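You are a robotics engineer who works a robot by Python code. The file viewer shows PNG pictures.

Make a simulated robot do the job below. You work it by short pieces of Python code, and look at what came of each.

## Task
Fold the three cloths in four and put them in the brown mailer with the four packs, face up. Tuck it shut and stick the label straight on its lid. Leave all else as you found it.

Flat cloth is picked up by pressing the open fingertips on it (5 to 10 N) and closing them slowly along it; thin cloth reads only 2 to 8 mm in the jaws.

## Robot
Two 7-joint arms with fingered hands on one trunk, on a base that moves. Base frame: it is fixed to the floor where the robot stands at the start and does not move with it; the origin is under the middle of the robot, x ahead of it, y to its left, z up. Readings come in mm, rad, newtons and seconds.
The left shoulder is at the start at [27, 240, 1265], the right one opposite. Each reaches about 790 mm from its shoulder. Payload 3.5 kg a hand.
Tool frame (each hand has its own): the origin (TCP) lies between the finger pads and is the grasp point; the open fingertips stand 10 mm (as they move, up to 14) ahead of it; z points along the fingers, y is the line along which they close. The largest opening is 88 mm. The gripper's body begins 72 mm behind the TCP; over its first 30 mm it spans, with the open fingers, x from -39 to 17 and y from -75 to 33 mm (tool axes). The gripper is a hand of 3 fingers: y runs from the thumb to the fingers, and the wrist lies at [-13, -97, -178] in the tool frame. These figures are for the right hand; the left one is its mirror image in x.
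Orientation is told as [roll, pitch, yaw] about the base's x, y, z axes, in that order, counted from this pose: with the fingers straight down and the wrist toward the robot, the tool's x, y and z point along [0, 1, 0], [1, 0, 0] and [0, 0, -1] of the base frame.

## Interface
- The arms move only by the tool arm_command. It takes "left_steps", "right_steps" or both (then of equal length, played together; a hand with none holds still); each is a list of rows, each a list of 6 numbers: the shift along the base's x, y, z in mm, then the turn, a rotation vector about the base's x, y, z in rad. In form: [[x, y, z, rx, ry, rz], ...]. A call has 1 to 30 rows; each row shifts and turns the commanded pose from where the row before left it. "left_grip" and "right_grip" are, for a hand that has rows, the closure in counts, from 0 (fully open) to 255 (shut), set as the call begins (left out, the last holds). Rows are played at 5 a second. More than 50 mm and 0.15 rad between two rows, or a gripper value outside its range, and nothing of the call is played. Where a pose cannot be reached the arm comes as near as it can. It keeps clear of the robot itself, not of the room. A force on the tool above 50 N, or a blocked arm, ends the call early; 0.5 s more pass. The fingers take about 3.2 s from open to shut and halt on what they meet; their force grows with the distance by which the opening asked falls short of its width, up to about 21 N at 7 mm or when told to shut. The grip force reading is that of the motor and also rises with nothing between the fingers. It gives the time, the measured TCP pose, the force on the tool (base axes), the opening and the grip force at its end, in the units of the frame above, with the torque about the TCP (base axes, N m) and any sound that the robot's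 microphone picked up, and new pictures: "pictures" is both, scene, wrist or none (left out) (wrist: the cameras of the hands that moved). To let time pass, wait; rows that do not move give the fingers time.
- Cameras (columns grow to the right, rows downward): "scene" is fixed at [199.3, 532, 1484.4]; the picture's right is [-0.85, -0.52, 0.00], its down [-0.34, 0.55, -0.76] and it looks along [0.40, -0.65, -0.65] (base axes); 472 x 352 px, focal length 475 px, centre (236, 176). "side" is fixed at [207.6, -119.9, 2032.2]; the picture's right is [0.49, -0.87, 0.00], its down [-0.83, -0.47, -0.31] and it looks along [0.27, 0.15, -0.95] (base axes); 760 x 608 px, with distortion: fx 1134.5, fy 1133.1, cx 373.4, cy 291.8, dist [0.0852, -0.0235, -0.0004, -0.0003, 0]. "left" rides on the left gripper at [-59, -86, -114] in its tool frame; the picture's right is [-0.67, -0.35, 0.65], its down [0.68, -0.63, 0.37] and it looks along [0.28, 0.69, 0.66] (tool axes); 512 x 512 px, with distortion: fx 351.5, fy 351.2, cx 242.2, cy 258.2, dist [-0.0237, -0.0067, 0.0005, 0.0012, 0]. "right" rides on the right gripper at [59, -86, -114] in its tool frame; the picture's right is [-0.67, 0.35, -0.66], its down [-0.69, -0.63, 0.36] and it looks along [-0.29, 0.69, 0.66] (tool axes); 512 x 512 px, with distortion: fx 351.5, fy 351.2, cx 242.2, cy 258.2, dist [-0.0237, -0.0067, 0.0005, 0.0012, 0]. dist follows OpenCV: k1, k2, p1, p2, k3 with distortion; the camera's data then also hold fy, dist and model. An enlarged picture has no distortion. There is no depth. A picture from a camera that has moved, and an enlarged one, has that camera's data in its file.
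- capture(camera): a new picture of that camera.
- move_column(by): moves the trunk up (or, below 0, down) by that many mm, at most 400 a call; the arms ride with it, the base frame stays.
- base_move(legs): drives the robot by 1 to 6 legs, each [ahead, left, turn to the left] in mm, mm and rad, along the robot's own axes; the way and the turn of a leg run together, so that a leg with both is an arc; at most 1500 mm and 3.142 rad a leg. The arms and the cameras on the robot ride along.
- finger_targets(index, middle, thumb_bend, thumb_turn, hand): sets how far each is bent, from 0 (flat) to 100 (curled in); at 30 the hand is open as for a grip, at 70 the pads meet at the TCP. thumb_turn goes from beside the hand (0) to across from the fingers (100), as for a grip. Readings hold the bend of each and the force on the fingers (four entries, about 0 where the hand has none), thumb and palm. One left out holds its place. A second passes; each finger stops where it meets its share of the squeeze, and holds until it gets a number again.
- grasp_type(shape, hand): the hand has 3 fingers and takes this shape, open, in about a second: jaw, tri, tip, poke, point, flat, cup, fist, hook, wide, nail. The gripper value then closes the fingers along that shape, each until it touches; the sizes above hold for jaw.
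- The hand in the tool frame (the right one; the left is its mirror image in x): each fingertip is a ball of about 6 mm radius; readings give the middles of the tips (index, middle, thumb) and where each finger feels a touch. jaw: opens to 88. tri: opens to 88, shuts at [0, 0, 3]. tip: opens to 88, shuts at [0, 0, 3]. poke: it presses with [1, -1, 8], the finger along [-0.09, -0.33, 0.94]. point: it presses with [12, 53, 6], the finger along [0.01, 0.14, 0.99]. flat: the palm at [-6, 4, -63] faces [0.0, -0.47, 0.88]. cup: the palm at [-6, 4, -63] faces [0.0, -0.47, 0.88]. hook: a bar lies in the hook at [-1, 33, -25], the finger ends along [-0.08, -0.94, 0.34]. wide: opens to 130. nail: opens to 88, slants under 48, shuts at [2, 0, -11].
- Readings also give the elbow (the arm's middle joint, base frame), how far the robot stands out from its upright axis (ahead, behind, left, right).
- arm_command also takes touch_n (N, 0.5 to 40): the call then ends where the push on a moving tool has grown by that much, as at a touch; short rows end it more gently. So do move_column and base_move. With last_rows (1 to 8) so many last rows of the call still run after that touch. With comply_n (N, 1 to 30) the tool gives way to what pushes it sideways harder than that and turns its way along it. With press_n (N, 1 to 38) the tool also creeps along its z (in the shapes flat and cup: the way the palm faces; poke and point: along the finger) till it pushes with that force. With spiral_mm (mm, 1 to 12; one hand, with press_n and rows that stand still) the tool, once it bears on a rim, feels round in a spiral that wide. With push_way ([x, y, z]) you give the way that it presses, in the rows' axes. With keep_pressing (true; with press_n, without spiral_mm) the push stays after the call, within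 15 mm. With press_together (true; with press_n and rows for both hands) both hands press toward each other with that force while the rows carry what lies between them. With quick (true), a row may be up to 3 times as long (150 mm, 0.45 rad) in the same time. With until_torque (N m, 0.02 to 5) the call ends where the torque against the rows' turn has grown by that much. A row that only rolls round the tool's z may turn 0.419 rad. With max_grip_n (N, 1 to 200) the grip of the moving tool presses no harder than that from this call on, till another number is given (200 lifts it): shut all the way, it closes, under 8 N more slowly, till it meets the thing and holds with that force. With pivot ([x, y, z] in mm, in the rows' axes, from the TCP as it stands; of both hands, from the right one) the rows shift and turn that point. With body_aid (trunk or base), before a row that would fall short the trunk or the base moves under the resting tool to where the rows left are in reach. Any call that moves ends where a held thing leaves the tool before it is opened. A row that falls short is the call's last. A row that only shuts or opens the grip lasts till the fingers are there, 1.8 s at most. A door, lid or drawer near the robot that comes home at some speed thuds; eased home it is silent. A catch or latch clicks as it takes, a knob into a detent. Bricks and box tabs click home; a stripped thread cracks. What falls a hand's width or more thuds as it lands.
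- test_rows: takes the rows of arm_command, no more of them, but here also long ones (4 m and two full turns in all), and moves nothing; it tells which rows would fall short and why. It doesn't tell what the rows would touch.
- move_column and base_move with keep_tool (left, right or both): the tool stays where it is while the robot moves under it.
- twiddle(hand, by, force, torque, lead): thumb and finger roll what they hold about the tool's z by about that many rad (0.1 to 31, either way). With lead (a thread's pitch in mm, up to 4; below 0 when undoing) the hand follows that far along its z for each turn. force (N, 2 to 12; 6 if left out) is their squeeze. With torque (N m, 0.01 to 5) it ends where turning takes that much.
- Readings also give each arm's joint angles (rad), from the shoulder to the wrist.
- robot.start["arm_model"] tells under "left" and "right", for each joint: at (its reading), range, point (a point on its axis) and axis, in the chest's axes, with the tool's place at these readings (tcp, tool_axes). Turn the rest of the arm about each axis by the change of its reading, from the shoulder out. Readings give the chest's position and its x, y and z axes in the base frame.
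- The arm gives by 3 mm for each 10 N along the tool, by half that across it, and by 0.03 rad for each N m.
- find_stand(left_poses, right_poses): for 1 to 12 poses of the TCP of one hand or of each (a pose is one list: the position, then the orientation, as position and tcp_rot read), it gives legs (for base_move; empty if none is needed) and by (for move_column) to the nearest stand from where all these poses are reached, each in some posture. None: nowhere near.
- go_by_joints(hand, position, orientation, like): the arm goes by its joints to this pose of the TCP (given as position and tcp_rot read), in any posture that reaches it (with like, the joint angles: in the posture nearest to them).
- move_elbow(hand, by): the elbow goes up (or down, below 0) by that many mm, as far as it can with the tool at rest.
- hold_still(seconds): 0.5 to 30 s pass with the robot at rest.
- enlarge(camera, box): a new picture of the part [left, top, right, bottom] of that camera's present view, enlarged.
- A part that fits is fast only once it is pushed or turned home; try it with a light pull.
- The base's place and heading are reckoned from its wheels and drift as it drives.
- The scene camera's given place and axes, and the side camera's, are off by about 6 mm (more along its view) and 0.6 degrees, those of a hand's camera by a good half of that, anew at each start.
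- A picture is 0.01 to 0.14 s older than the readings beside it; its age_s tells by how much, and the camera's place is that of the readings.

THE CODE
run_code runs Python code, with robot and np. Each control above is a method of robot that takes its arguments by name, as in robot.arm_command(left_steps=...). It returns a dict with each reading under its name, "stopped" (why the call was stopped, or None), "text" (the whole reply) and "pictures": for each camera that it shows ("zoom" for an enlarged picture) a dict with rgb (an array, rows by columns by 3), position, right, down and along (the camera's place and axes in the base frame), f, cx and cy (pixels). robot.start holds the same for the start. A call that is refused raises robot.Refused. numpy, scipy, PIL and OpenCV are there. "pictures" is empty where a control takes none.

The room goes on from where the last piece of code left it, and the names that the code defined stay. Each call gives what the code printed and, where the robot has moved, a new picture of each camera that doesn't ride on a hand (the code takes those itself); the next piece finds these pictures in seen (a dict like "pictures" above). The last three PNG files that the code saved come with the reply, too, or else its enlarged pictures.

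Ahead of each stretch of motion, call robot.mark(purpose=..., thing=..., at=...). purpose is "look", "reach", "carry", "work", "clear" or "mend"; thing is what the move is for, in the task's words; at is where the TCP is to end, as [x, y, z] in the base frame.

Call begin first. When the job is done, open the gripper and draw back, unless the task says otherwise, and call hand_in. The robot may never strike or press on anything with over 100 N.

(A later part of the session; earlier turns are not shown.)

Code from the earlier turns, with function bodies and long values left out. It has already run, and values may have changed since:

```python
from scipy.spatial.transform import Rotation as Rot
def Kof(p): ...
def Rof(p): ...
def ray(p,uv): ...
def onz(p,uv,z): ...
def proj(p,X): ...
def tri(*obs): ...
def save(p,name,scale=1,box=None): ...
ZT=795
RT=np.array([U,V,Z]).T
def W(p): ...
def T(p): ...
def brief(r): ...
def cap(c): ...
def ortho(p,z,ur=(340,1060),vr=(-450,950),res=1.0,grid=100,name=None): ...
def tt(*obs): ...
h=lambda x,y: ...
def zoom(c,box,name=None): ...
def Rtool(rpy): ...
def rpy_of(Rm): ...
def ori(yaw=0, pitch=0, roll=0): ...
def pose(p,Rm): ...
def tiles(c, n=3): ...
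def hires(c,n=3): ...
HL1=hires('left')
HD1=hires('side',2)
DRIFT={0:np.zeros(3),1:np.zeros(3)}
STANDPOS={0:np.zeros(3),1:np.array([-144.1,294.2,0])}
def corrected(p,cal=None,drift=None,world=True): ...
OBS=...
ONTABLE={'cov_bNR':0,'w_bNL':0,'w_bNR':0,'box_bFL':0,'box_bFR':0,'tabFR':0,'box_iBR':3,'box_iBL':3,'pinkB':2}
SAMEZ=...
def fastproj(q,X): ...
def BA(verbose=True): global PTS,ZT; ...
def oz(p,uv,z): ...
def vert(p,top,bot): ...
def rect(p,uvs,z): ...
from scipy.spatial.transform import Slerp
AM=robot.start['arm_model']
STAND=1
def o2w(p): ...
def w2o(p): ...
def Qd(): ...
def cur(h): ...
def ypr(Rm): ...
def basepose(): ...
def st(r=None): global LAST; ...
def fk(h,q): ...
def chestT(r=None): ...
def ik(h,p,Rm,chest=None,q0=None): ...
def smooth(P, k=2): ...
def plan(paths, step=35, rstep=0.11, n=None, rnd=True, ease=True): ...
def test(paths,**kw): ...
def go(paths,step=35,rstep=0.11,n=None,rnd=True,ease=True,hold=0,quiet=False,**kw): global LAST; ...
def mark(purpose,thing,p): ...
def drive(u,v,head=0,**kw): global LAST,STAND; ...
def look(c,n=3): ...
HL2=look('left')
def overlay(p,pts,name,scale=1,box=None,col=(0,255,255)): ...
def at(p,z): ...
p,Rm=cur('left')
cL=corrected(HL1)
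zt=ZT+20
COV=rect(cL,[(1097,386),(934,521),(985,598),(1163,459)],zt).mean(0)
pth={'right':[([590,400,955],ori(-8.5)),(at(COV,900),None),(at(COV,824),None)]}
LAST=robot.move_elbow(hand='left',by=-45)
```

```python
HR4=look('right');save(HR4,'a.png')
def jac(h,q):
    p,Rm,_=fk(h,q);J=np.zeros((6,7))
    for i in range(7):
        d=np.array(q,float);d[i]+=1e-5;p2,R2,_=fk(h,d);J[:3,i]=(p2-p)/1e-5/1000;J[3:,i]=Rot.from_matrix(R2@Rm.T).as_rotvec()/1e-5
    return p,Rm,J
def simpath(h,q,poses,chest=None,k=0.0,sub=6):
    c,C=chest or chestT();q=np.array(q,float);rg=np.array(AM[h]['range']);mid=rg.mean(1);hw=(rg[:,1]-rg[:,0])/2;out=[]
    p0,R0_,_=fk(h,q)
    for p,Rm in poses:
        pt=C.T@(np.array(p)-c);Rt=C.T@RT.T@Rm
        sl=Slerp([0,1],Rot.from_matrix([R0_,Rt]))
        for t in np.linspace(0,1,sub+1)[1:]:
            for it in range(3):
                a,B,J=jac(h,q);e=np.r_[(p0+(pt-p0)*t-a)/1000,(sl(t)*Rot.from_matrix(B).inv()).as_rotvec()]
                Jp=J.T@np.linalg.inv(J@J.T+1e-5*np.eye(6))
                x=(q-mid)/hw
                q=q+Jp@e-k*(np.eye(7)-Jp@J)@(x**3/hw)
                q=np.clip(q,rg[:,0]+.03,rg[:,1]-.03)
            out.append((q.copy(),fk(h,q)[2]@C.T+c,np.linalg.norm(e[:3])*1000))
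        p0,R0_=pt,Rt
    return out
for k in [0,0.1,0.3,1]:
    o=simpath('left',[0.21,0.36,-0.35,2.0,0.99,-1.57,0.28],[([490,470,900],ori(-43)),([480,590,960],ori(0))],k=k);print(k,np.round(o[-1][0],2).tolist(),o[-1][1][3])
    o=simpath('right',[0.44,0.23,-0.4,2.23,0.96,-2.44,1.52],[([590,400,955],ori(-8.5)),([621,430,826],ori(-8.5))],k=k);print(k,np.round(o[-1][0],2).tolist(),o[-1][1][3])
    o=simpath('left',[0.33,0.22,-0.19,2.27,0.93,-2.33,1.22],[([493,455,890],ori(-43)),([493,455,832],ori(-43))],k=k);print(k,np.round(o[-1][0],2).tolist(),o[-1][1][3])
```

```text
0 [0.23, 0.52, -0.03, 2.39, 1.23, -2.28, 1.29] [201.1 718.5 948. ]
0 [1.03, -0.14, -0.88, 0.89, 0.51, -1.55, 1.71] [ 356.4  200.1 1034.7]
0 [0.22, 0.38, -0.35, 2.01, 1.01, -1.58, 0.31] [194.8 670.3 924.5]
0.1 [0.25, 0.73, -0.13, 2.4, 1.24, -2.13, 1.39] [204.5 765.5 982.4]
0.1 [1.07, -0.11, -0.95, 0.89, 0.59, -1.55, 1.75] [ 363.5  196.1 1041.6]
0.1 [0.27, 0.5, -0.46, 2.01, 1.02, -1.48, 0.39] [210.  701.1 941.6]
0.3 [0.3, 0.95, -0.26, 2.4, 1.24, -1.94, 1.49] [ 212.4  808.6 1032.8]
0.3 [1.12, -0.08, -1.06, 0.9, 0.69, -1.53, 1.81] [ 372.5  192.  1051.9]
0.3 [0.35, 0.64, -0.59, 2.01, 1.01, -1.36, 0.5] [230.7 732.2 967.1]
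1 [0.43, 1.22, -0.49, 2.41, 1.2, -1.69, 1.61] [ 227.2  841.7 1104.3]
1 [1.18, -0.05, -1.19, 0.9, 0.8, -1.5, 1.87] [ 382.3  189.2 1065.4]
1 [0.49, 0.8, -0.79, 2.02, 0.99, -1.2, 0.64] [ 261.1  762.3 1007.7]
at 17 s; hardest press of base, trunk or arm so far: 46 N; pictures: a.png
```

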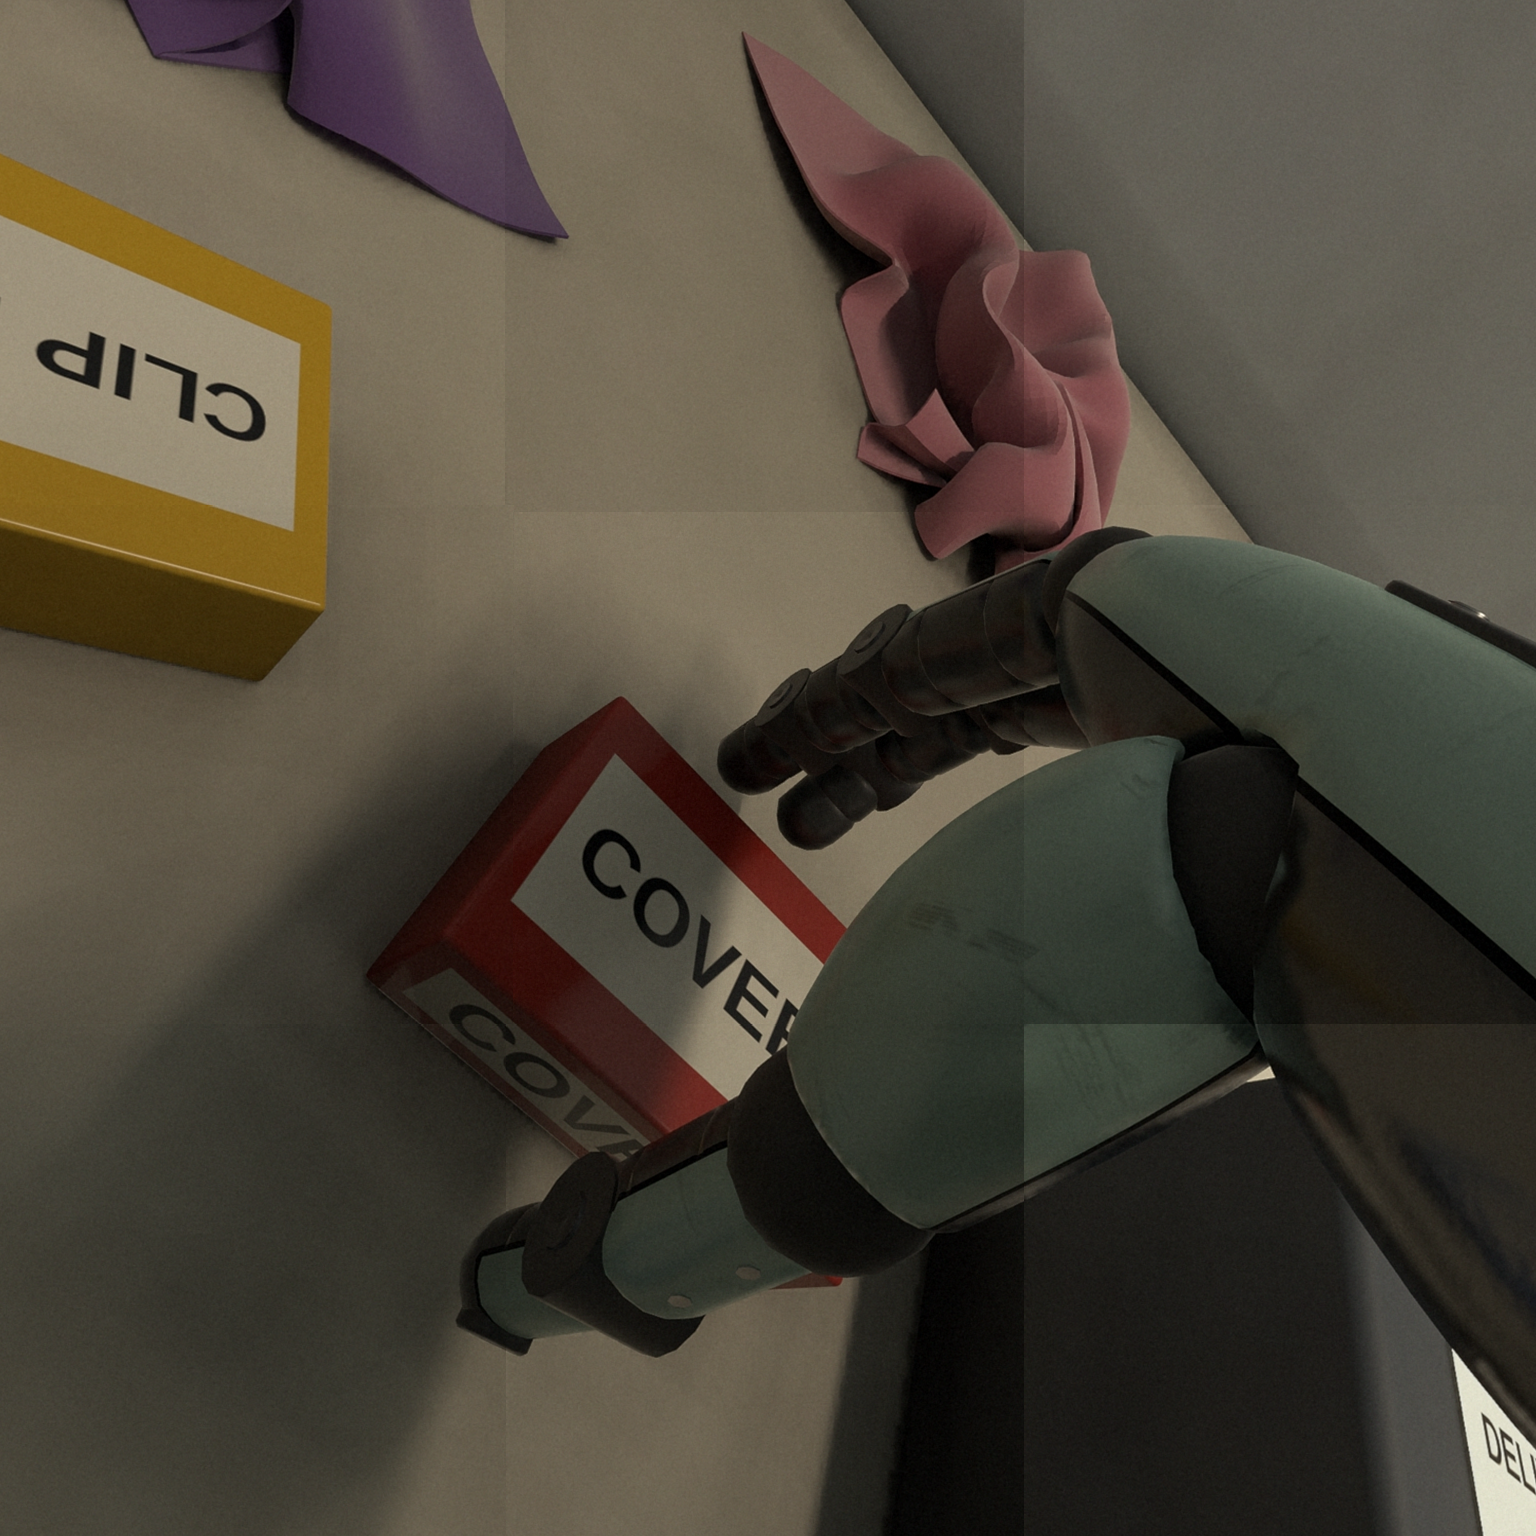

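```python
def newstand():
    global STAND
    b=LAST['robot x, y, heading'];c=np.array([b[0],b[1],0]);w=o2w(c);k=max(DRIFT)+1
    DRIFT[k]=np.array([w[0]-c[0],w[1]-c[1],DRIFT[STAND][2]]);STANDPOS[k]=c;STAND=k
newstand();HR4['stand']=STAND
for n,uv in dict(pinkA=(742,32),purp1=(568,237),pinkD=(857,457),clip_t1=(332,305),clip_t2=(325,610),cov_tFL=(622,695),cov_lFL=(613,753),cov_lNL=(511,901)).items(): OBS[n].append((HR4,uv))
OBS['cov_bNL']=[(HL1,(1008,625)),(HL2,(1080,721)),(HR4,(366,975))];ONTABLE['cov_bNL']=0
OBS['clip_b2']=[(HL1,(913,648)),(HL2,(942,745)),(HR4,(260,682))];ONTABLE['clip_b2']=0
BA(False)
for n in ['pinkA','pinkB','pinkC','pinkD','purp1','cov_tFL','cov_tFR','cov_tNR','cov_bNL','lab_BR','lab_BL','box_bFL','box_tFL','box_iBL','box_iBR','box_bFR']: print(n,T(PTS[n]))
COV=(T(PTS['cov_tFL'])+T(PTS['cov_tNR']))/2;print('COV',COV,cur('right')[0])
OBST={'wallL':([-500,768,0],[1100,900,2000]),'wallR':([-500,-600,0],[1100,-412,2000]),'wallB':([1025,-600,0],[1200,900,2000]),
 'table':([365,-410,760],[1025,760,812]),'disp':([492,235,800],[635,360,886]),'box':([400,-316,800],[612,-16,892]),'lid':([598,-380,880],[640,42,1170])}
def boxdist(P,lo,hi): return np.linalg.norm(np.maximum(np.maximum(np.array(lo)-P,P-np.array(hi)),0),axis=-1)
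def body(h,q,chest=None):
    c,C=chest or chestT();p,Rm,J=fk(h,q);J=J@C.T+c;p=C@p+c;Rm=C@Rm;sg=1 if h=='right' else -1
    S=[(J[1]+(J[3]-J[1])*t,60,'upper') for t in (0,.5,1)]+[(J[3]+(J[5]-J[3])*t,52,'fore') for t in (.25,.5,.75,1)]
    S+=[(J[6],42,'wrist'),(p+Rm@[sg*59,-86,-114],22,'cam'),(p+Rm@[-sg*11,-40,-105],36,'palm')]
    return S
def check(rows,k=0.0,verbose=True,chest=None,q0=None,skip=()):
    worst=1e9;tr={}
    for key,R_ in rows.items():
        h=key.split('_')[0];p,Rm=cur(h);poses=[]
        for row in R_:
            p=p+T(Qd()@np.array(row[:3]));Rm=Rot.from_rotvec(Qd()@np.array(row[3:])).as_matrix()@Rm;poses.append((p,Rm))
        o=simpath(h,LAST[h+'_joint angles'],poses,k=k,sub=1,chest=chest);best={}
        tr[h]=[body(h,q,chest) for q,_,_ in o]
        for B in tr[h]:
            for P,rad,nm in B:
                for on,(lo,hi) in OBST.items():
                    if on in skip: continue
                    d=boxdist(P,lo,hi)-rad
                    if d<best.get(on,(1e9,))[0]: best[on]=(round(float(d)),nm)
        rg=np.array(AM[h]['range']);Qs=np.array([q for q,_,_ in o]);mg=np.minimum(Qs-rg[:,0],rg[:,1]-Qs).min(0)
        worst=min([worst]+[v[0] for v in best.values()])
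        if verbose: print('  chk',h,{a:b for a,b in best.items() if b[0]<60},'elbow end',o[-1][1][3],'err',round(max(e for _,_,e in o),1),'limits',{i+1:round(m,2) for i,m in enumerate(mg) if m<.15})
    for h in ['left','right']:
        if h not in tr: tr[h]=[body(h,LAST[h+'_joint angles'],chest)]*len(list(tr.values())[0])
    d=min((np.linalg.norm(a[0]-b[0])-a[1]-b[1],a[2],b[2]) for A,B in zip(tr['left'],tr['right']) for a in A for b in B)
    if verbose and d[0]<60: print('  chk arms',round(d[0]),d[1:])
    return worst
def test(paths,skip=(),**kw):
    rows=plan(paths,**kw);q=robot.test_rows(**{k:v[:30] for k,v in rows.items()});print(len(list(rows.values())[0]),'rows:',q['text'].split('\n')[0] if 'every row' in q['text'] else q['text']);check(rows,skip=skip)
def go(paths,step=35,rstep=0.11,n=None,rnd=True,ease=True,hold=0,quiet=False,minclear=8,skip=(),**kw):
    global LAST
    rows=plan(paths,step,rstep,n,rnd,ease)
    w=check(rows,verbose=False,skip=skip)
    if w<minclear:
        check(rows,skip=skip);raise RuntimeError('clearance too small: not moved')
    rows={k:v+[[0]*6]*hold for k,v in rows.items()}
    N=len(list(rows.values())[0])
    for i in range(0,N,30):
        LAST=robot.arm_command(**{k:v[i:i+30] for k,v in rows.items()},**kw)
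        if LAST['stopped'] or 'leant' in LAST['text']: break
    if not quiet or LAST['stopped'] or 'leant' in LAST['text']: st()
    if 'leant' in LAST['text']: raise RuntimeError('arm touched something')
    return LAST
test({'right':[(at(COV,824),None)]},n=2)
```

```text
ZT 806.3440730569675 +- 2.859454363308976 cost 47.85901315290903
left [-0.01, 0.26, 0.14] [-5.4  1.   4.7]
right [0.19, 0.15, 0.12] [4.  1.4 5.8]
side [-0.23, 0.42, -0.61] [-0.9  1.1 -4.3]
scene [-0.16, -0.08, -0.31] [ 0.   0.3 -2.3]
drift 1 [ 3.5 -2.7] 0.30281813845179345
drift 2 [ 3.  -0.8] 0.2547552329048126
drift 3 [ 3.8 -0.9] 0.15821133298280535
pinkA [930.2 510.1 804.8]
pinkB [982.3 313.5 810.3]
pinkC [786.2 322.8 806.7]
pinkD [794.5 421.8 806.8]
purp1 [765.3 508.7 808. ]
cov_tFL [653.9 461.  826.6]
cov_tFR [641.7 387.6 826.7]
cov_tNR [593.2 395.1 826.7]
cov_bNL [605.3 468.7 805.7]
lab_BR [493.2 259.9 883.6]
lab_BL [497.7 336.6 878.8]
box_bFL [408.2 -18.9 806.6]
box_tFL [406.5 -18.1 887.5]
box_iBL [608.  -33.4 809.4]
box_iBR [ 602.3 -310.1  809.4]
box_bFR [ 402.  -315.7  806.2]
COV [623.6 428.1 826.6] [620.6 437.5 826. ]
2 rows: every row is in reach
  chk right {'disp': (41, 'palm')} elbow end [ 387.8  190.2 1074.6] err 0.0 limits {}
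at 17 s; hardest press of base, trunk or arm so far: 46 N; pictures: scene, side
```

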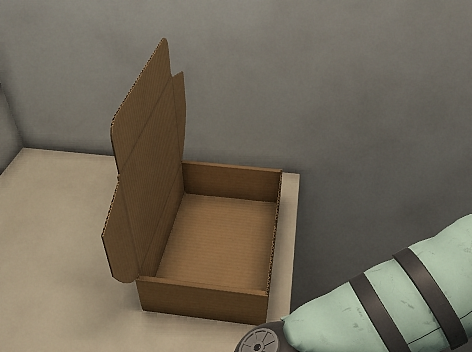

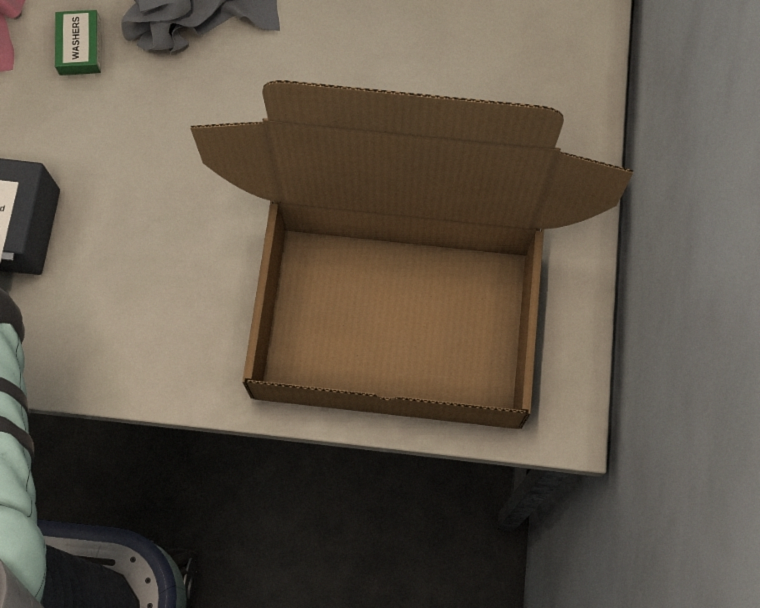

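```python
mark('reach','pack COVERS',at(COV,821))
go({'right':[(at(COV,821),None)]},n=2,hold=4,right_grip=170,max_grip_n=7)
def chest_at(u,v,head=0):
    bu,bv,bh=basepose();c,C=chestT();Q=Rot.from_euler('z',np.radians(head-bh)).as_matrix()
    return Q@(c-[bu,bv,0])+[u,v,0],Q@C
def dry(h,q,wps,chest,k=0.0):
    o=simpath(h,q,wps,chest=chest,k=k,sub=5);best={}
    for qq,_,_ in o:
        for P,rad,nm in body(h,qq,chest):
            for on,(lo,hi) in OBST.items():
                d=boxdist(P,lo,hi)-rad
                if d<best.get(on,(1e9,))[0]: best[on]=(round(float(d)),nm)
    rg=np.array(AM[h]['range']);Qs=np.array([q for q,_,_ in o]);mg=np.minimum(Qs-rg[:,0],rg[:,1]-Qs).min(0)
    print(' ',h,{a:b for a,b in best.items() if b[0]<60},'elbows',np.round([x[1][3] for x in o[4::5]]).tolist(),'err',round(max(e for _,_,e in o),1),'lim',{i+1:round(m,2) for i,m in enumerate(mg) if m<.15})
    return o[-1][0]
qR=dry('right',LAST['right_joint angles'],[([620,428,930],ori(-8)),([545,200,950],ori(0))],chestT())
for b in [(60,60,0),(80,110,-12),(70,20,0)]:
    print(b);ch=chest_at(*b)
    dry('right',qR,[([540,-82,930],ori(0)),([540,-82,825],ori(0)),([535,-82,940],ori(0)),([510,-230,950],ori(0))],ch)
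    dry('left',LAST['left_joint angles'],[([462,-82,940],ori(0)),([462,-82,825],ori(0))],ch)
```

```text
t 19.7 stopped None base [ 87.4 337.2  -0.9] chest [  80.4  335.1 1204.8] bow 4.8 out [600.0, 250.0, 360.0, 310.0] trunk [-280.0, 174.0]
  left [480.1 591.1 959.5] ypr [-0.1  0.2 -0. ] F [ 0.5 -0.2 -0.2] w 45.2 gf 6.9 ff [4.2, 2.2, 0.1, 0.0, 6.0, 0.0] elb [200.5 636.  917. ] q [0.24, 0.22, 0.11, 2.41, 1.16, -2.46, 1.09]
  right [624.8 421.8 821.5] ypr [-8.3 -0.1 -0.4] F [-0.9  0.4 -1.5] w 43.9 gf 6.7 ff [3.9, 2.8, 0.0, 0.0, 6.7, 0.1] elb [ 393.2  180.7 1080. ] q [1.25, 0.0, -1.33, 0.92, 0.92, -1.46, 1.93]
  >> right joints allow a turn about the tool's z of: [0.349, -1.047] | hardest press of base, trunk or arm so far: 46 N
  right {'disp': (51, 'palm')} elbows [[416.0, 162.0, 1120.0], [359.0, -86.0, 1125.0]] err 0.1 lim {}
(60, 60, 0)
  right {'wallR': (-60, 'upper'), 'box': (2, 'palm')} elbows [[334.0, -360.0, 1116.0], [316.0, -345.0, 1062.0], [334.0, -362.0, 1119.0], [229.0, -457.0, 1183.0]] err 0.0 lim {}
  left {'box': (2, 'palm')} elbows [[249.0, 156.0, 982.0], [256.0, 194.0, 966.0]] err 0.3 lim {2: np.float64(0.05), 4: np.float64(0.12)}
(80, 110, -12)
  right {'wallR': (-60, 'upper'), 'box': (2, 'palm')} elbows [[284.0, -334.0, 1111.0], [267.0, -315.0, 1057.0], [283.0, -337.0, 1114.0], [185.0, -414.0, 1160.0]] err 0.0 lim {}
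  left {'box': (2, 'palm')} elbows [[274.0, 165.0, 977.0], [290.0, 204.0, 959.0]] err 1.6 lim {2: np.float64(0.03), 4: np.float64(0.13)}
(70, 20, 0)
  right {'wallR': (-60, 'upper'), 'box': (2, 'palm')} elbows [[362.0, -370.0, 1108.0], [341.0, -358.0, 1056.0], [362.0, -372.0, 1110.0], [261.0, -484.0, 1165.0]] err 0.0 lim {}
  left {'box': (2, 'palm')} elbows [[243.0, 137.0, 960.0], [251.0, 188.0, 946.0]] err 0.2 lim {2: np.float64(0.11), 4: np.float64(0.11)}
at 20 s; hardest press of base, trunk or arm so far: 46 N; pictures: scene, side
```

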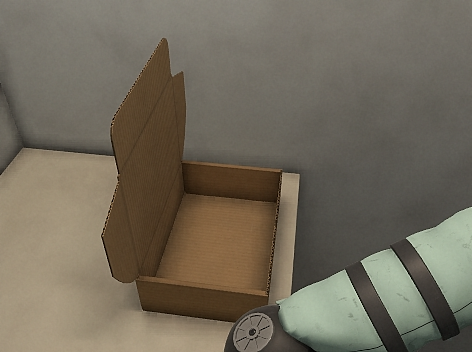

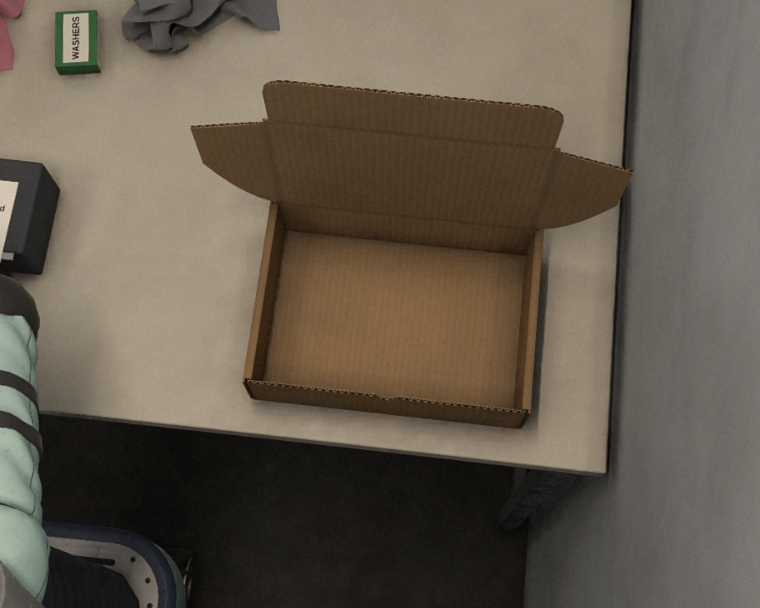

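```python
mark('carry','pack COVERS',[540,-82,824])
p,_=cur('right')
go({'right':[(at(p,925),None),([590,350,955],None),([545,200,955],ori(12))]})
e=cur('right');ez=LAST['right_elbow'][2]
LAST=robot.move_elbow(hand='right',by=float(935-ez));st()
for b in [(70,110,-15),(60,90,-20)]:
    print(b);ch=chest_at(*b)
    dry('right',LAST['right_joint angles'],[([545,-82,930],ori(0)),([545,-82,825],ori(0)),([535,-82,940],ori(0)),([500,-230,950],ori(0))],ch)
    dry('left',LAST['left_joint angles'],[([465,-95,940],ori(-90)),([465,-95,825],ori(-90))],ch)
```

```text
t 22.4 stopped None base [ 87.4 337.2  -0.9] chest [  80.   333.8 1204.6] bow 4.8 out [520.0, 250.0, 360.0, 500.0] trunk [-280.0, 174.0]
  left [480.  590.3 959.9] ypr [-0.1  0.2 -0. ] F [ 0.5 -0.4 -0.5] w 44.9 gf 6.8 ff [4.0, 2.6, 0.0, 0.0, 6.2, 0.0] elb [200.5 636.  917. ] q [0.24, 0.22, 0.11, 2.41, 1.16, -2.46, 1.09]
  right [545.  199.1 955.5] ypr [11.7 -0.1  0.4] F [ 1.2  0.  -1.1] w 43.9 gf 7.0 ff [3.9, 3.3, 0.0, 0.0, 6.8, 0.0] elb [ 346.2 -100.9 1128. ] q [1.02, 0.97, -1.02, 2.13, 1.18, -1.59, 1.62]
  >> right joints allow a turn about the tool's z of: [0.873, -2.793] | hardest press of base, trunk or arm so far: 46 N
t 23.9 stopped None base [ 87.4 337.2  -0.9] chest [  79.8  334.7 1204.6] bow 4.8 out [520.0, 250.0, 360.0, 330.0] trunk [-280.0, 174.0]
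  left [480.2 591.  959.7] ypr [-0.1  0.2 -0. ] F [ 0.1  0.7 -0.7] w 44.9 gf 7.5 ff [4.1, 2.2, 0.0, 0.0, 6.0, 0.0] elb [201.5 635.6 917. ] q [0.24, 0.22, 0.11, 2.4, 1.16, -2.46, 1.09]
  right [544.4 199.9 954.6] ypr [11.7 -0.   0.1] F [ 1.2 -1.  -2.5] w 43.9 gf 7.4 ff [3.5, 3.3, 0.0, 0.1, 6.8, 0.1] elb [266.6  62.3 939. ] q [0.48, 0.17, -0.22, 2.11, 0.97, -2.25, 1.05]
  >> hardest press of base, trunk or arm so far: 46 N
(70, 110, -15)
  right {'box': (2, 'palm'), 'lid': (57, 'palm')} elbows [[220.0, -188.0, 961.0], [188.0, -203.0, 945.0], [217.0, -185.0, 958.0], [171.0, -264.0, 960.0]] err 0.0 lim {}
  left {'box': (2, 'palm')} elbows [[348.0, 221.0, 984.0], [316.0, 235.0, 957.0]] err 0.1 lim {}
(60, 90, -20)
  right {'box': (2, 'palm'), 'lid': (57, 'palm')} elbows [[213.0, -197.0, 978.0], [187.0, -207.0, 960.0], [210.0, -194.0, 975.0], [165.0, -273.0, 970.0]] err 0.0 lim {}
  left {'box': (2, 'palm')} elbows [[347.0, 210.0, 969.0], [309.0, 226.0, 941.0]] err 0.0 lim {}
at 24 s; hardest press of base, trunk or arm so far: 46 N; pictures: scene, side
```

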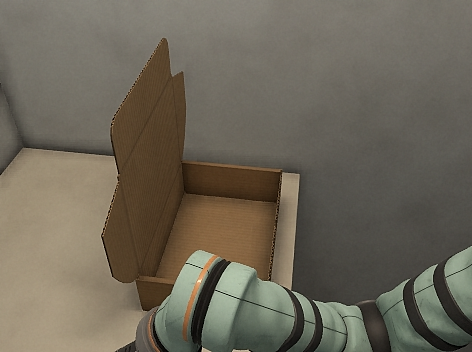

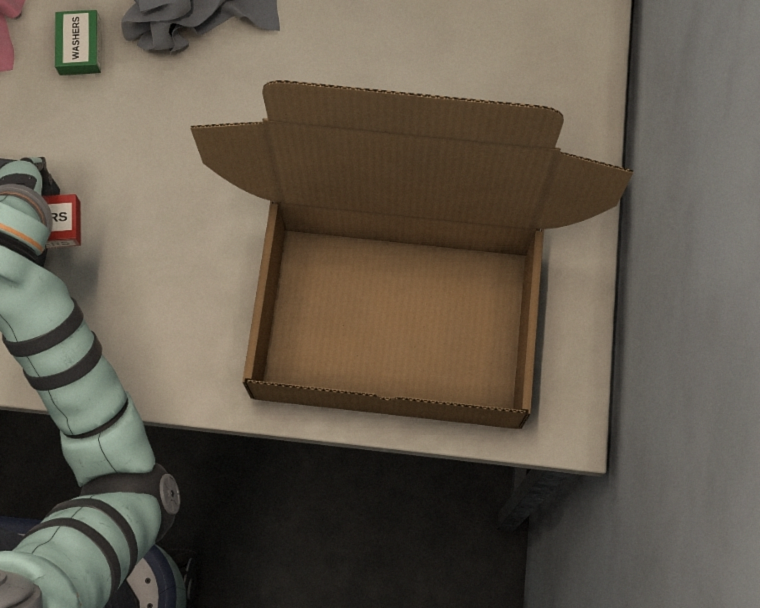

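```python
drive(70,110,-15)
HL5=look('left');HR5=look('right');HD5=look('side',2)
overlay(HL5,PTS,'a.png');overlay(HR5,PTS,'b.png');overlay(HD5,{'R':W(cur('right')[0]),'L':W(cur('left')[0])},'c.png')
```

```text
t 26.3 stopped None base [ 69.5 108.7 -14.6] chest [  64.4  109.4 1204.6] bow 4.8 out [520.0, 260.0, 360.0, 330.0] trunk [-280.0, 174.0]
  left [514.9 262.  960. ] ypr [-13.9   0.2   0. ] F [ 0.7  0.  -0.8] w 44.9 gf 7.0 ff [4.0, 2.8, 0.0, 0.0, 6.3, 0.0] elb [255.6 373.4 917. ] q [0.24, 0.22, 0.11, 2.4, 1.16, -2.46, 1.09]
  right [ 483.2 -132.5  955. ] ypr [-2.3  0.1  0.3] F [ 0.5 -1.3 -2.6] w 43.9 gf 6.9 ff [3.8, 3.2, 0.0, 0.0, 7.0, 0.1] elb [ 180.5 -199.   939. ] q [0.49, 0.17, -0.22, 2.11, 0.97, -2.25, 1.06]
  >> hardest press of base, trunk or arm so far: 46 N
at 26 s; hardest press of base, trunk or arm so far: 46 N; pictures: scene, side, a.png, b.png, c.png
```

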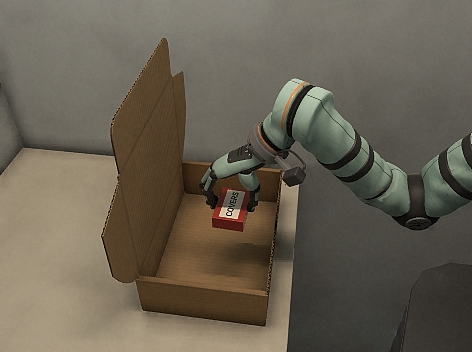

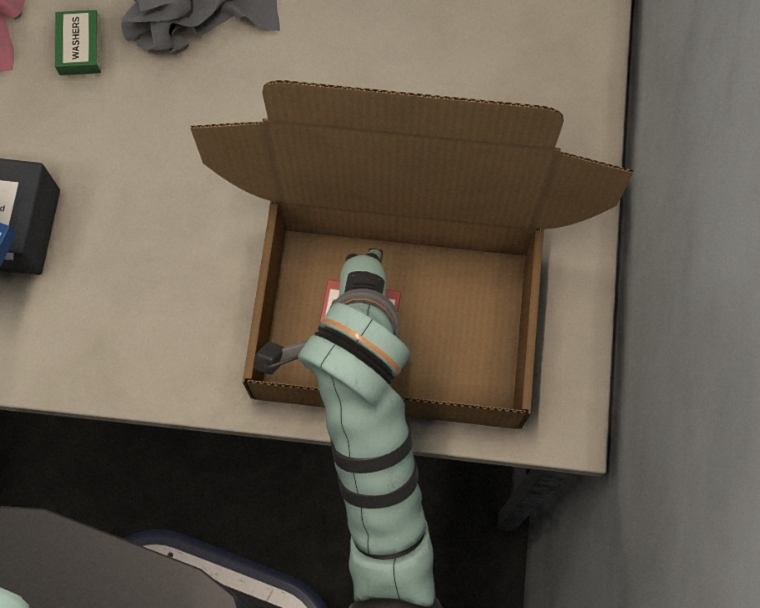

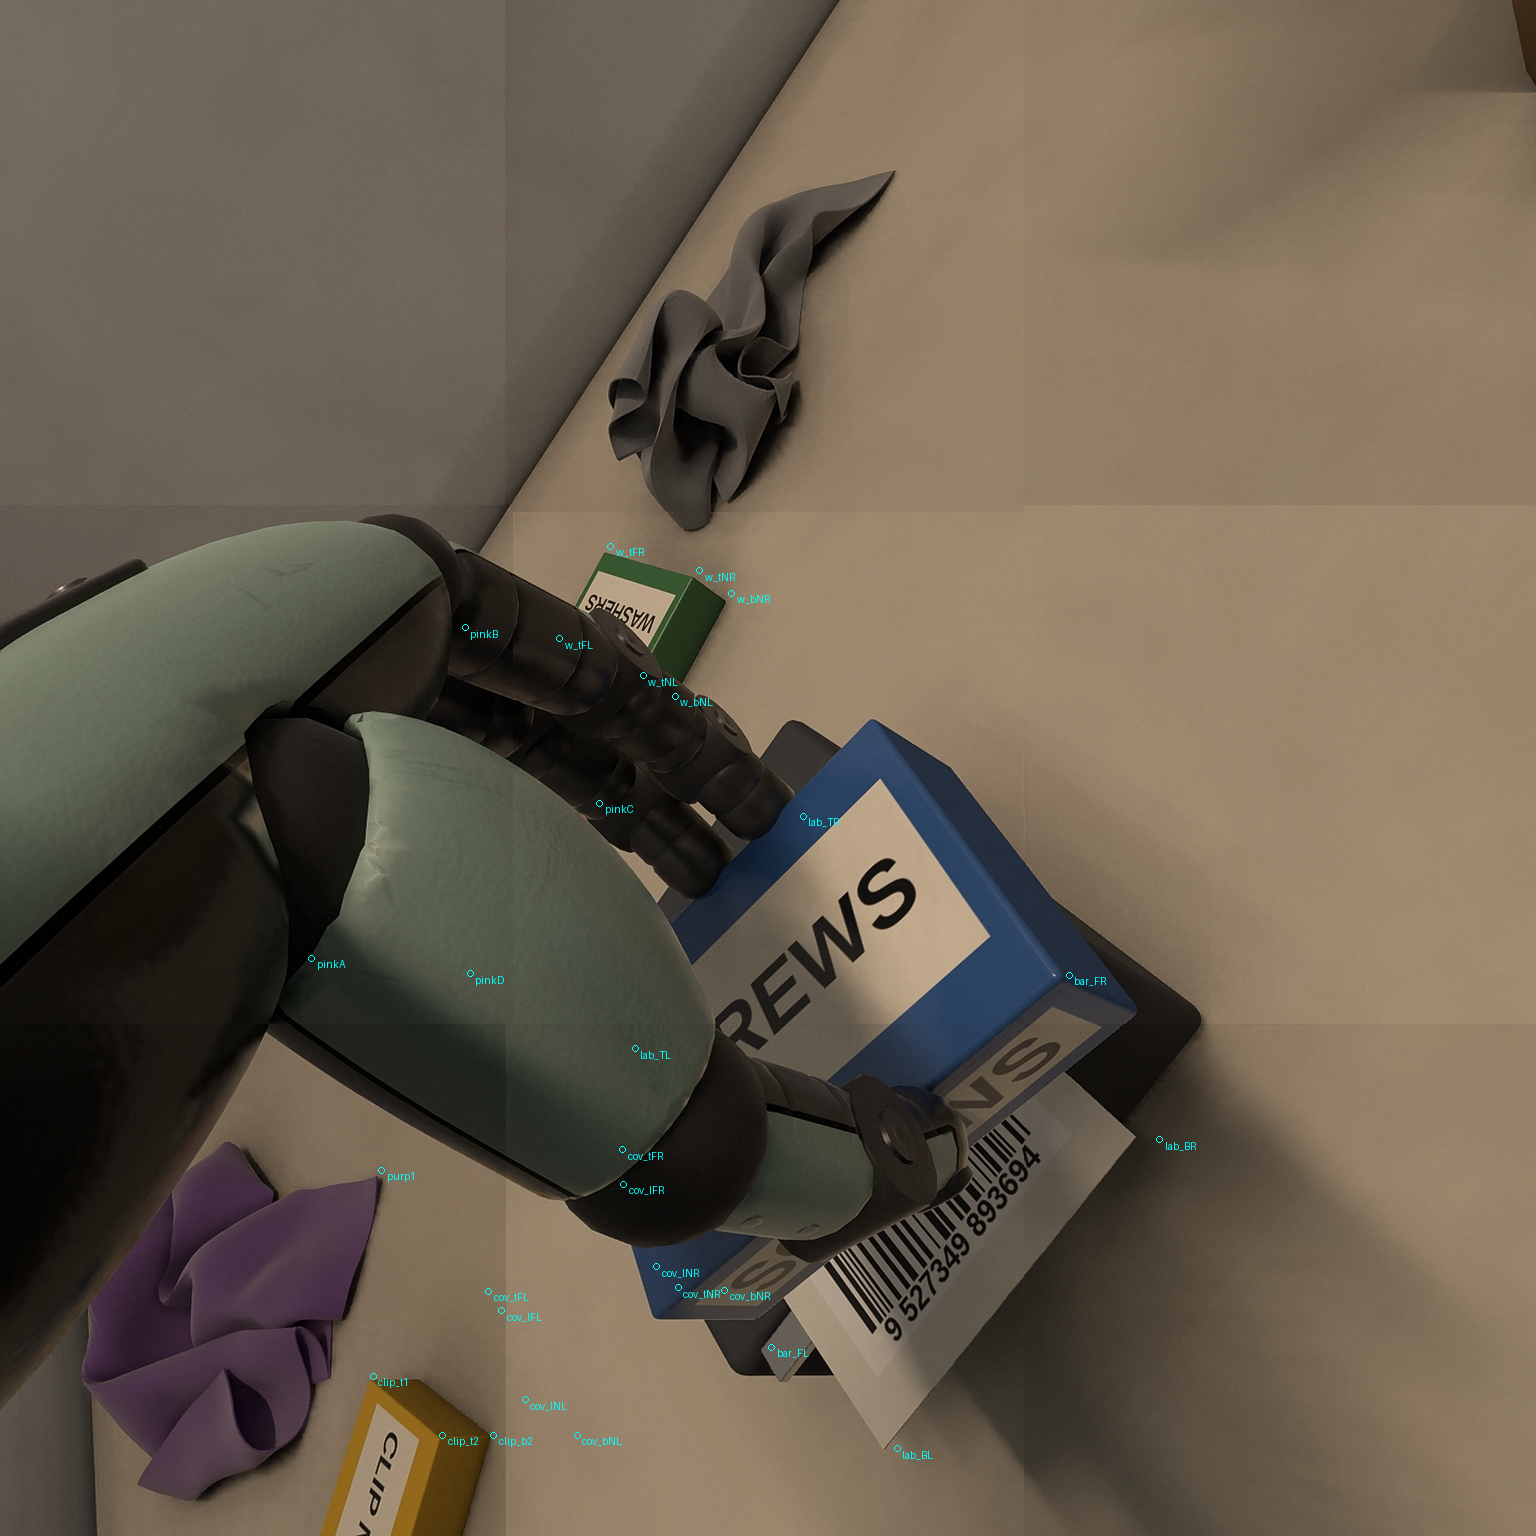

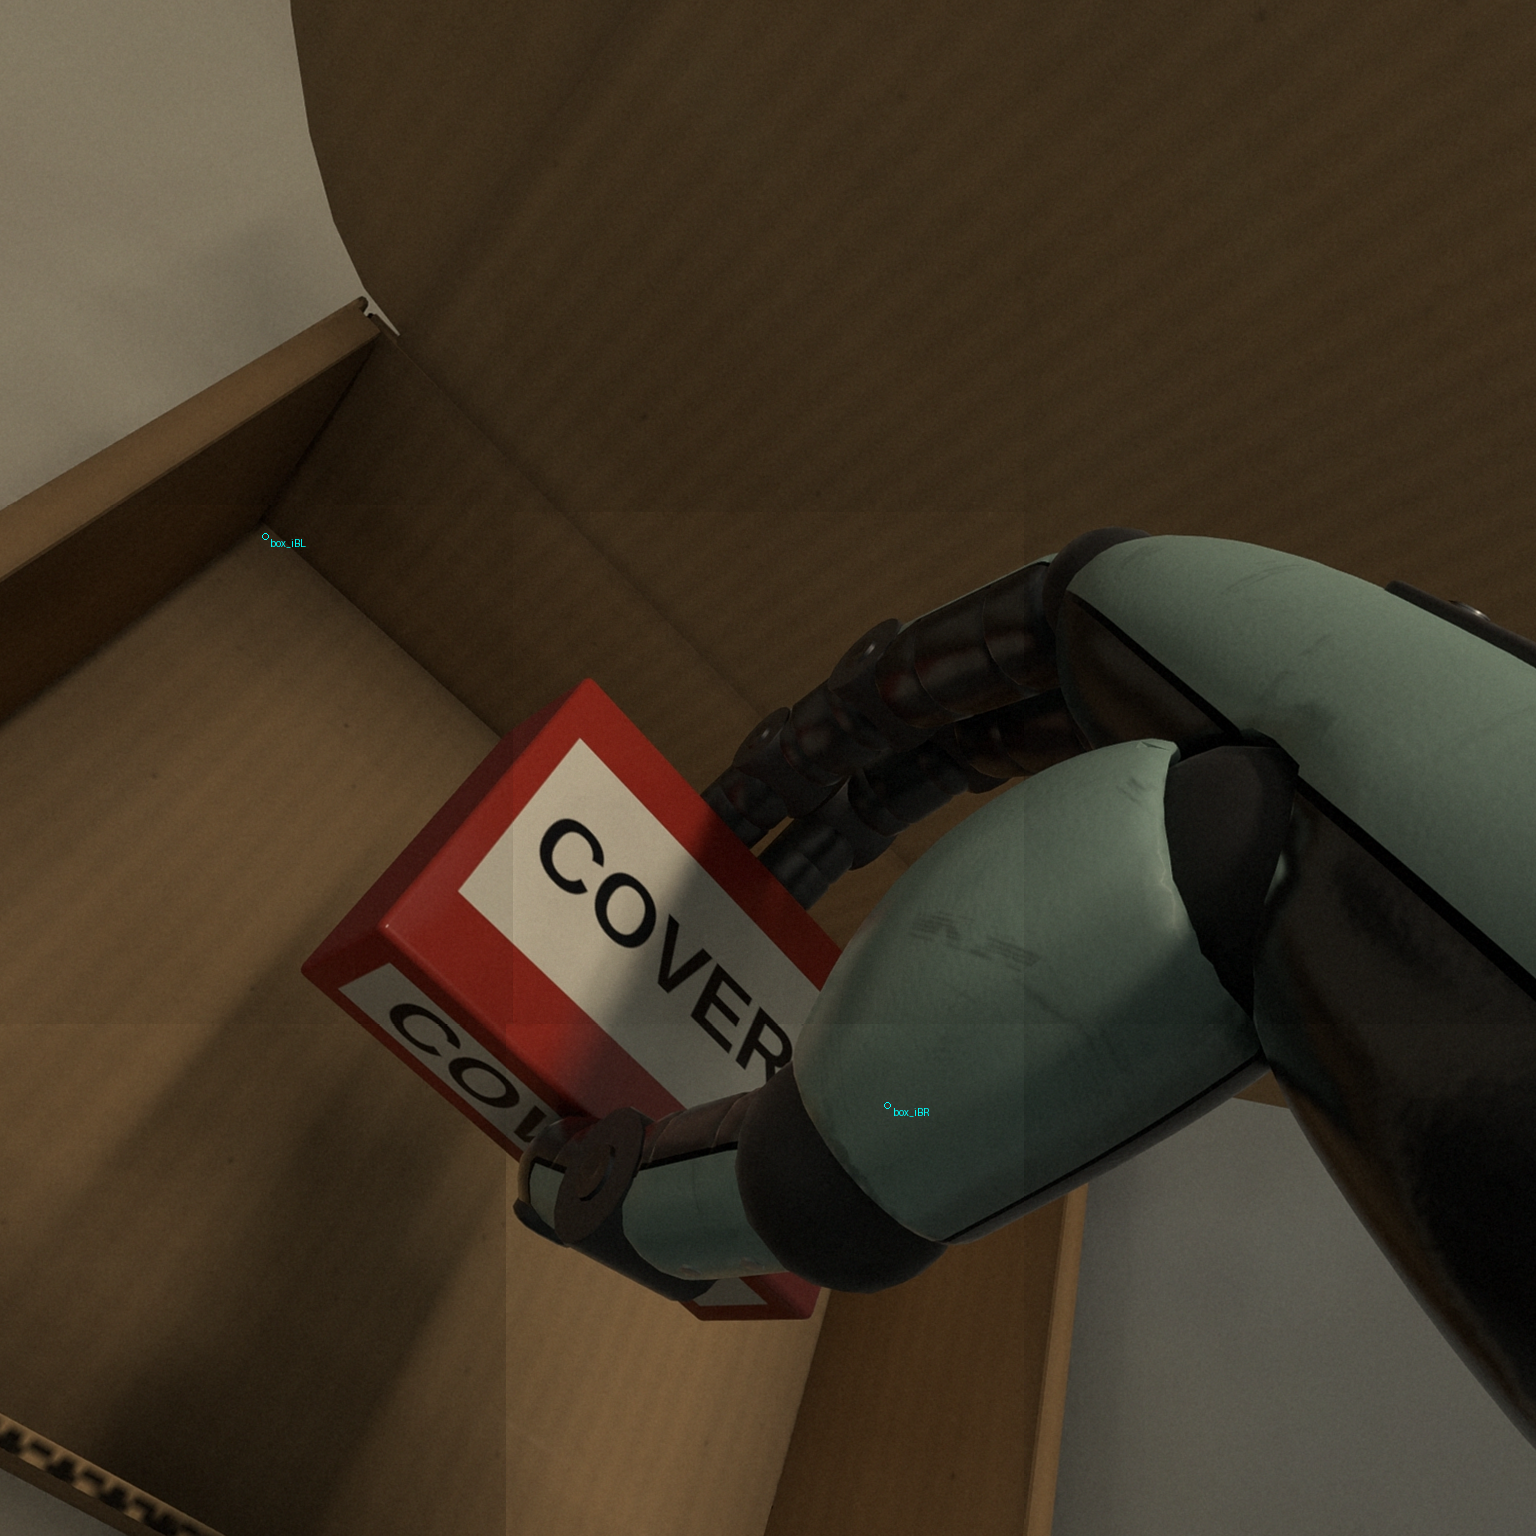

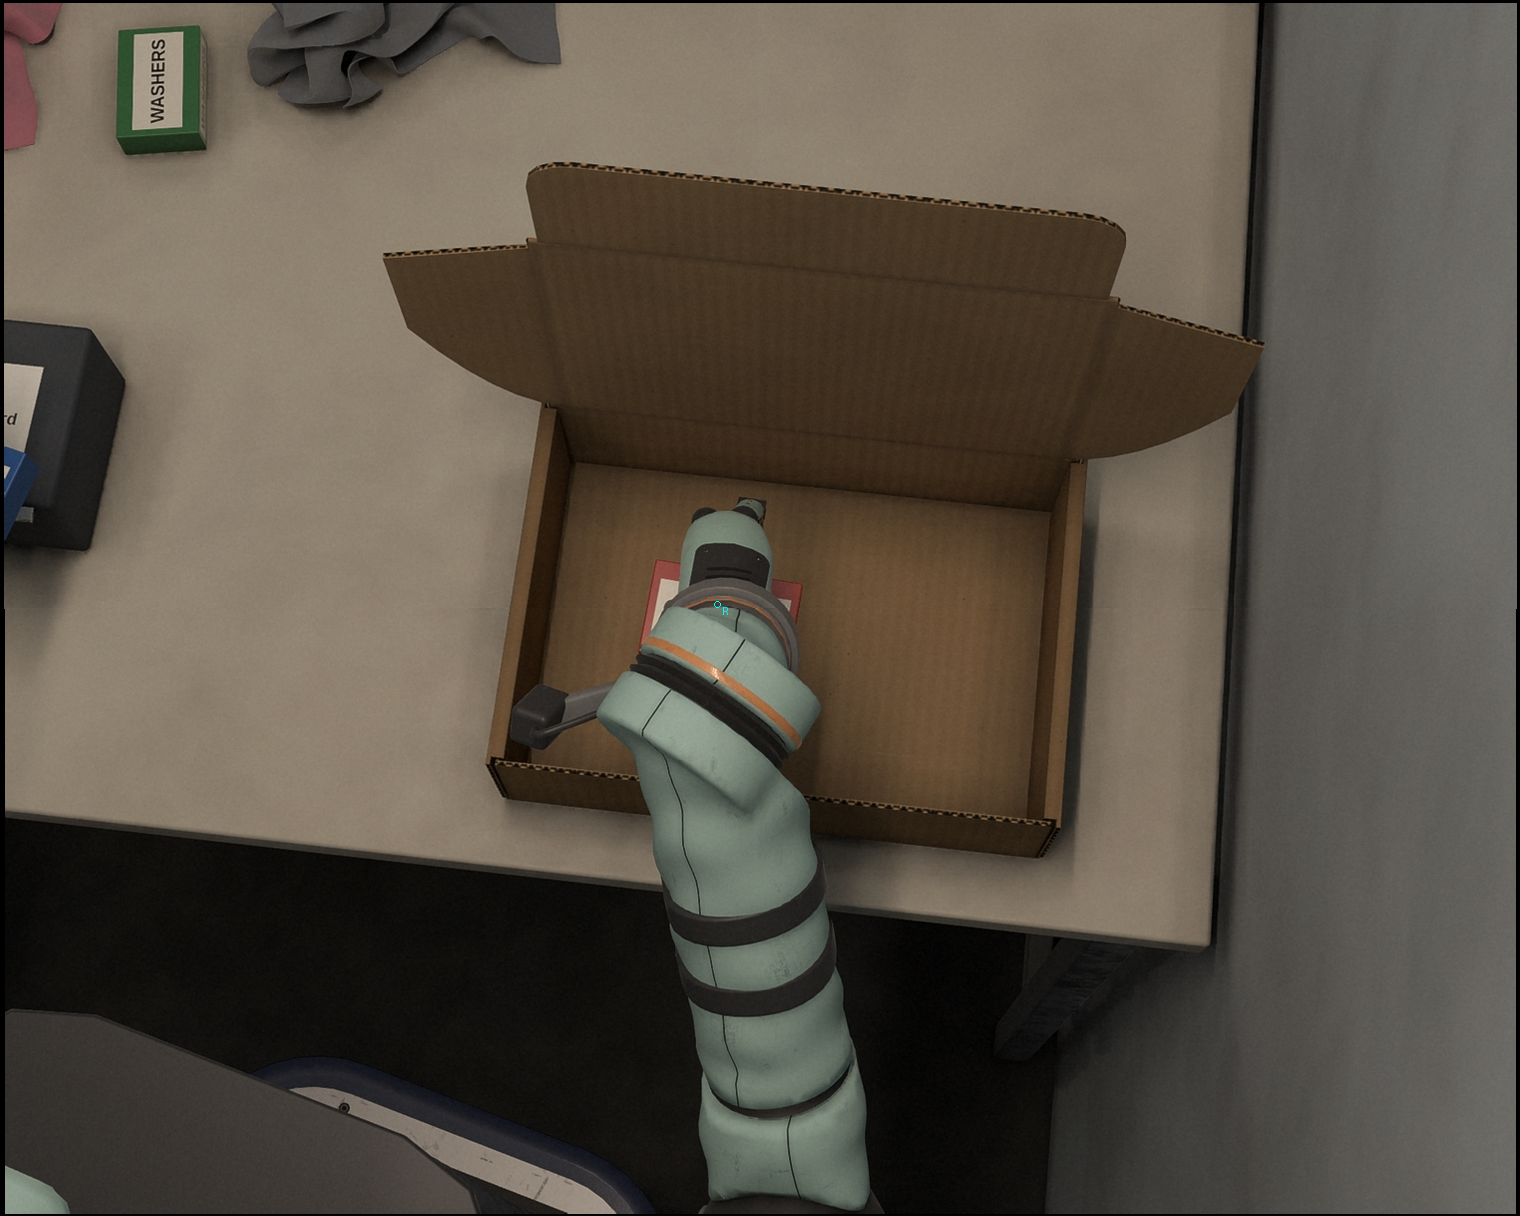

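```python
for n,uv in dict(w_tFR=(604,552),w_tNR=(694,578),w_bNR=(726,601),lab_BR=(1136,1137),lab_BL=(885,1450),purp1=(378,1178),clip_t1=(371,1381),clip_b2=(490,1435)).items(): OBS[n].append((HL5,uv))
OBS['box_iBL'].append((HR5,(261,524)))
OBS['cv5']=[(HR5,(590,677)),(HD5,(657,560))];OBS['cv5l']=[(HR5,(580,738)),(HD5,(662,578))]
OBS['grey1']=[(HL5,(896,171)),(HD1,(561,64))]
SAMEZ.append(['lab_TL','lab_TR','lab_BR','lab_BL'])
BA(False)
for n in ['grey1','cv5','lab_BR','lab_BL','box_bFL','box_tFL','box_iBL','box_iBR','box_bFR']: print(n,T(PTS[n]))
print(cur('right')[0])
mark('carry','pack COVERS',[548,-86,825])
pth={'right':[([545,-88,930],ori(-1)),([548,-86,880],None),([548,-86,825.5],None)]}
go(pth,step=25,skip=('box',))
save(look('right',1),'a.png',2)
```

```text
ZT 806.0882766097733 +- 2.763102037850679 cost 55.02870538005576
left [0.03, 0.28, 0.08] [-5.2  0.6  4.4]
right [0.24, 0.16, 0.09] [3.8 1.  6.5]
side [-0.18, 0.42, -0.66] [-0.7  0.1 -3. ]
scene [-0.1, -0.08, -0.33] [ 0.  -0.5 -1.8]
drift 1 [ 4.2 -3.3] 0.3116129022426316
drift 2 [ 3.7 -1.4] 0.2696547067563752
drift 3 [ 5.  -2.3] 0.23096895996901093
drift 4 [ 2.6 -2.7] -0.09670443521009725
grey1 [870.9   7.3 805.3]
cv5 [ 501.  -100.7  964. ]
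lab_BR [495.7 259.4 880.1]
lab_BL [497.7 335.7 879.2]
box_bFL [408.1 -19.  806.4]
box_tFL [406.7 -18.3 887.6]
box_iBL [607.8 -33.5 809.1]
box_iBR [ 602.3 -310.2  809.2]
box_bFR [ 402.2 -315.6  806. ]
[ 479.6 -135.4  955. ]
t 28.5 stopped None base [ 67.1 107.7 -14.8] chest [  62.2  109.  1204.8] bow 4.8 out [570.0, 260.0, 360.0, 350.0] trunk [-280.0, 174.0]
  left [513.1 259.6 959.9] ypr [-14.2   0.2   0. ] F [ 0.5  0.1 -1.2] w 44.9 gf 7.1 ff [4.1, 2.8, 0.0, 0.1, 6.5, 0.1] elb [253.3 371.9 917. ] q [0.24, 0.22, 0.11, 2.4, 1.16, -2.46, 1.09]
  right [547.8 -85.4 825.6] ypr [-1.1 -0.   0. ] F [ 0.8 -1.   0.7] w 43.9 gf 7.0 ff [3.8, 3.3, 0.0, 0.0, 7.1, 0.1] elb [ 192.5 -214.1  951. ] q [0.56, 0.24, -0.55, 1.61, 0.61, -1.52, 0.95]
  >> right joints allow a turn about the tool's z of: [0.873, -2.094] | hardest press of base, trunk or arm so far: 46 N
at 28 s; hardest press of base, trunk or arm so far: 46 N; pictures: scene, side, a.png
```

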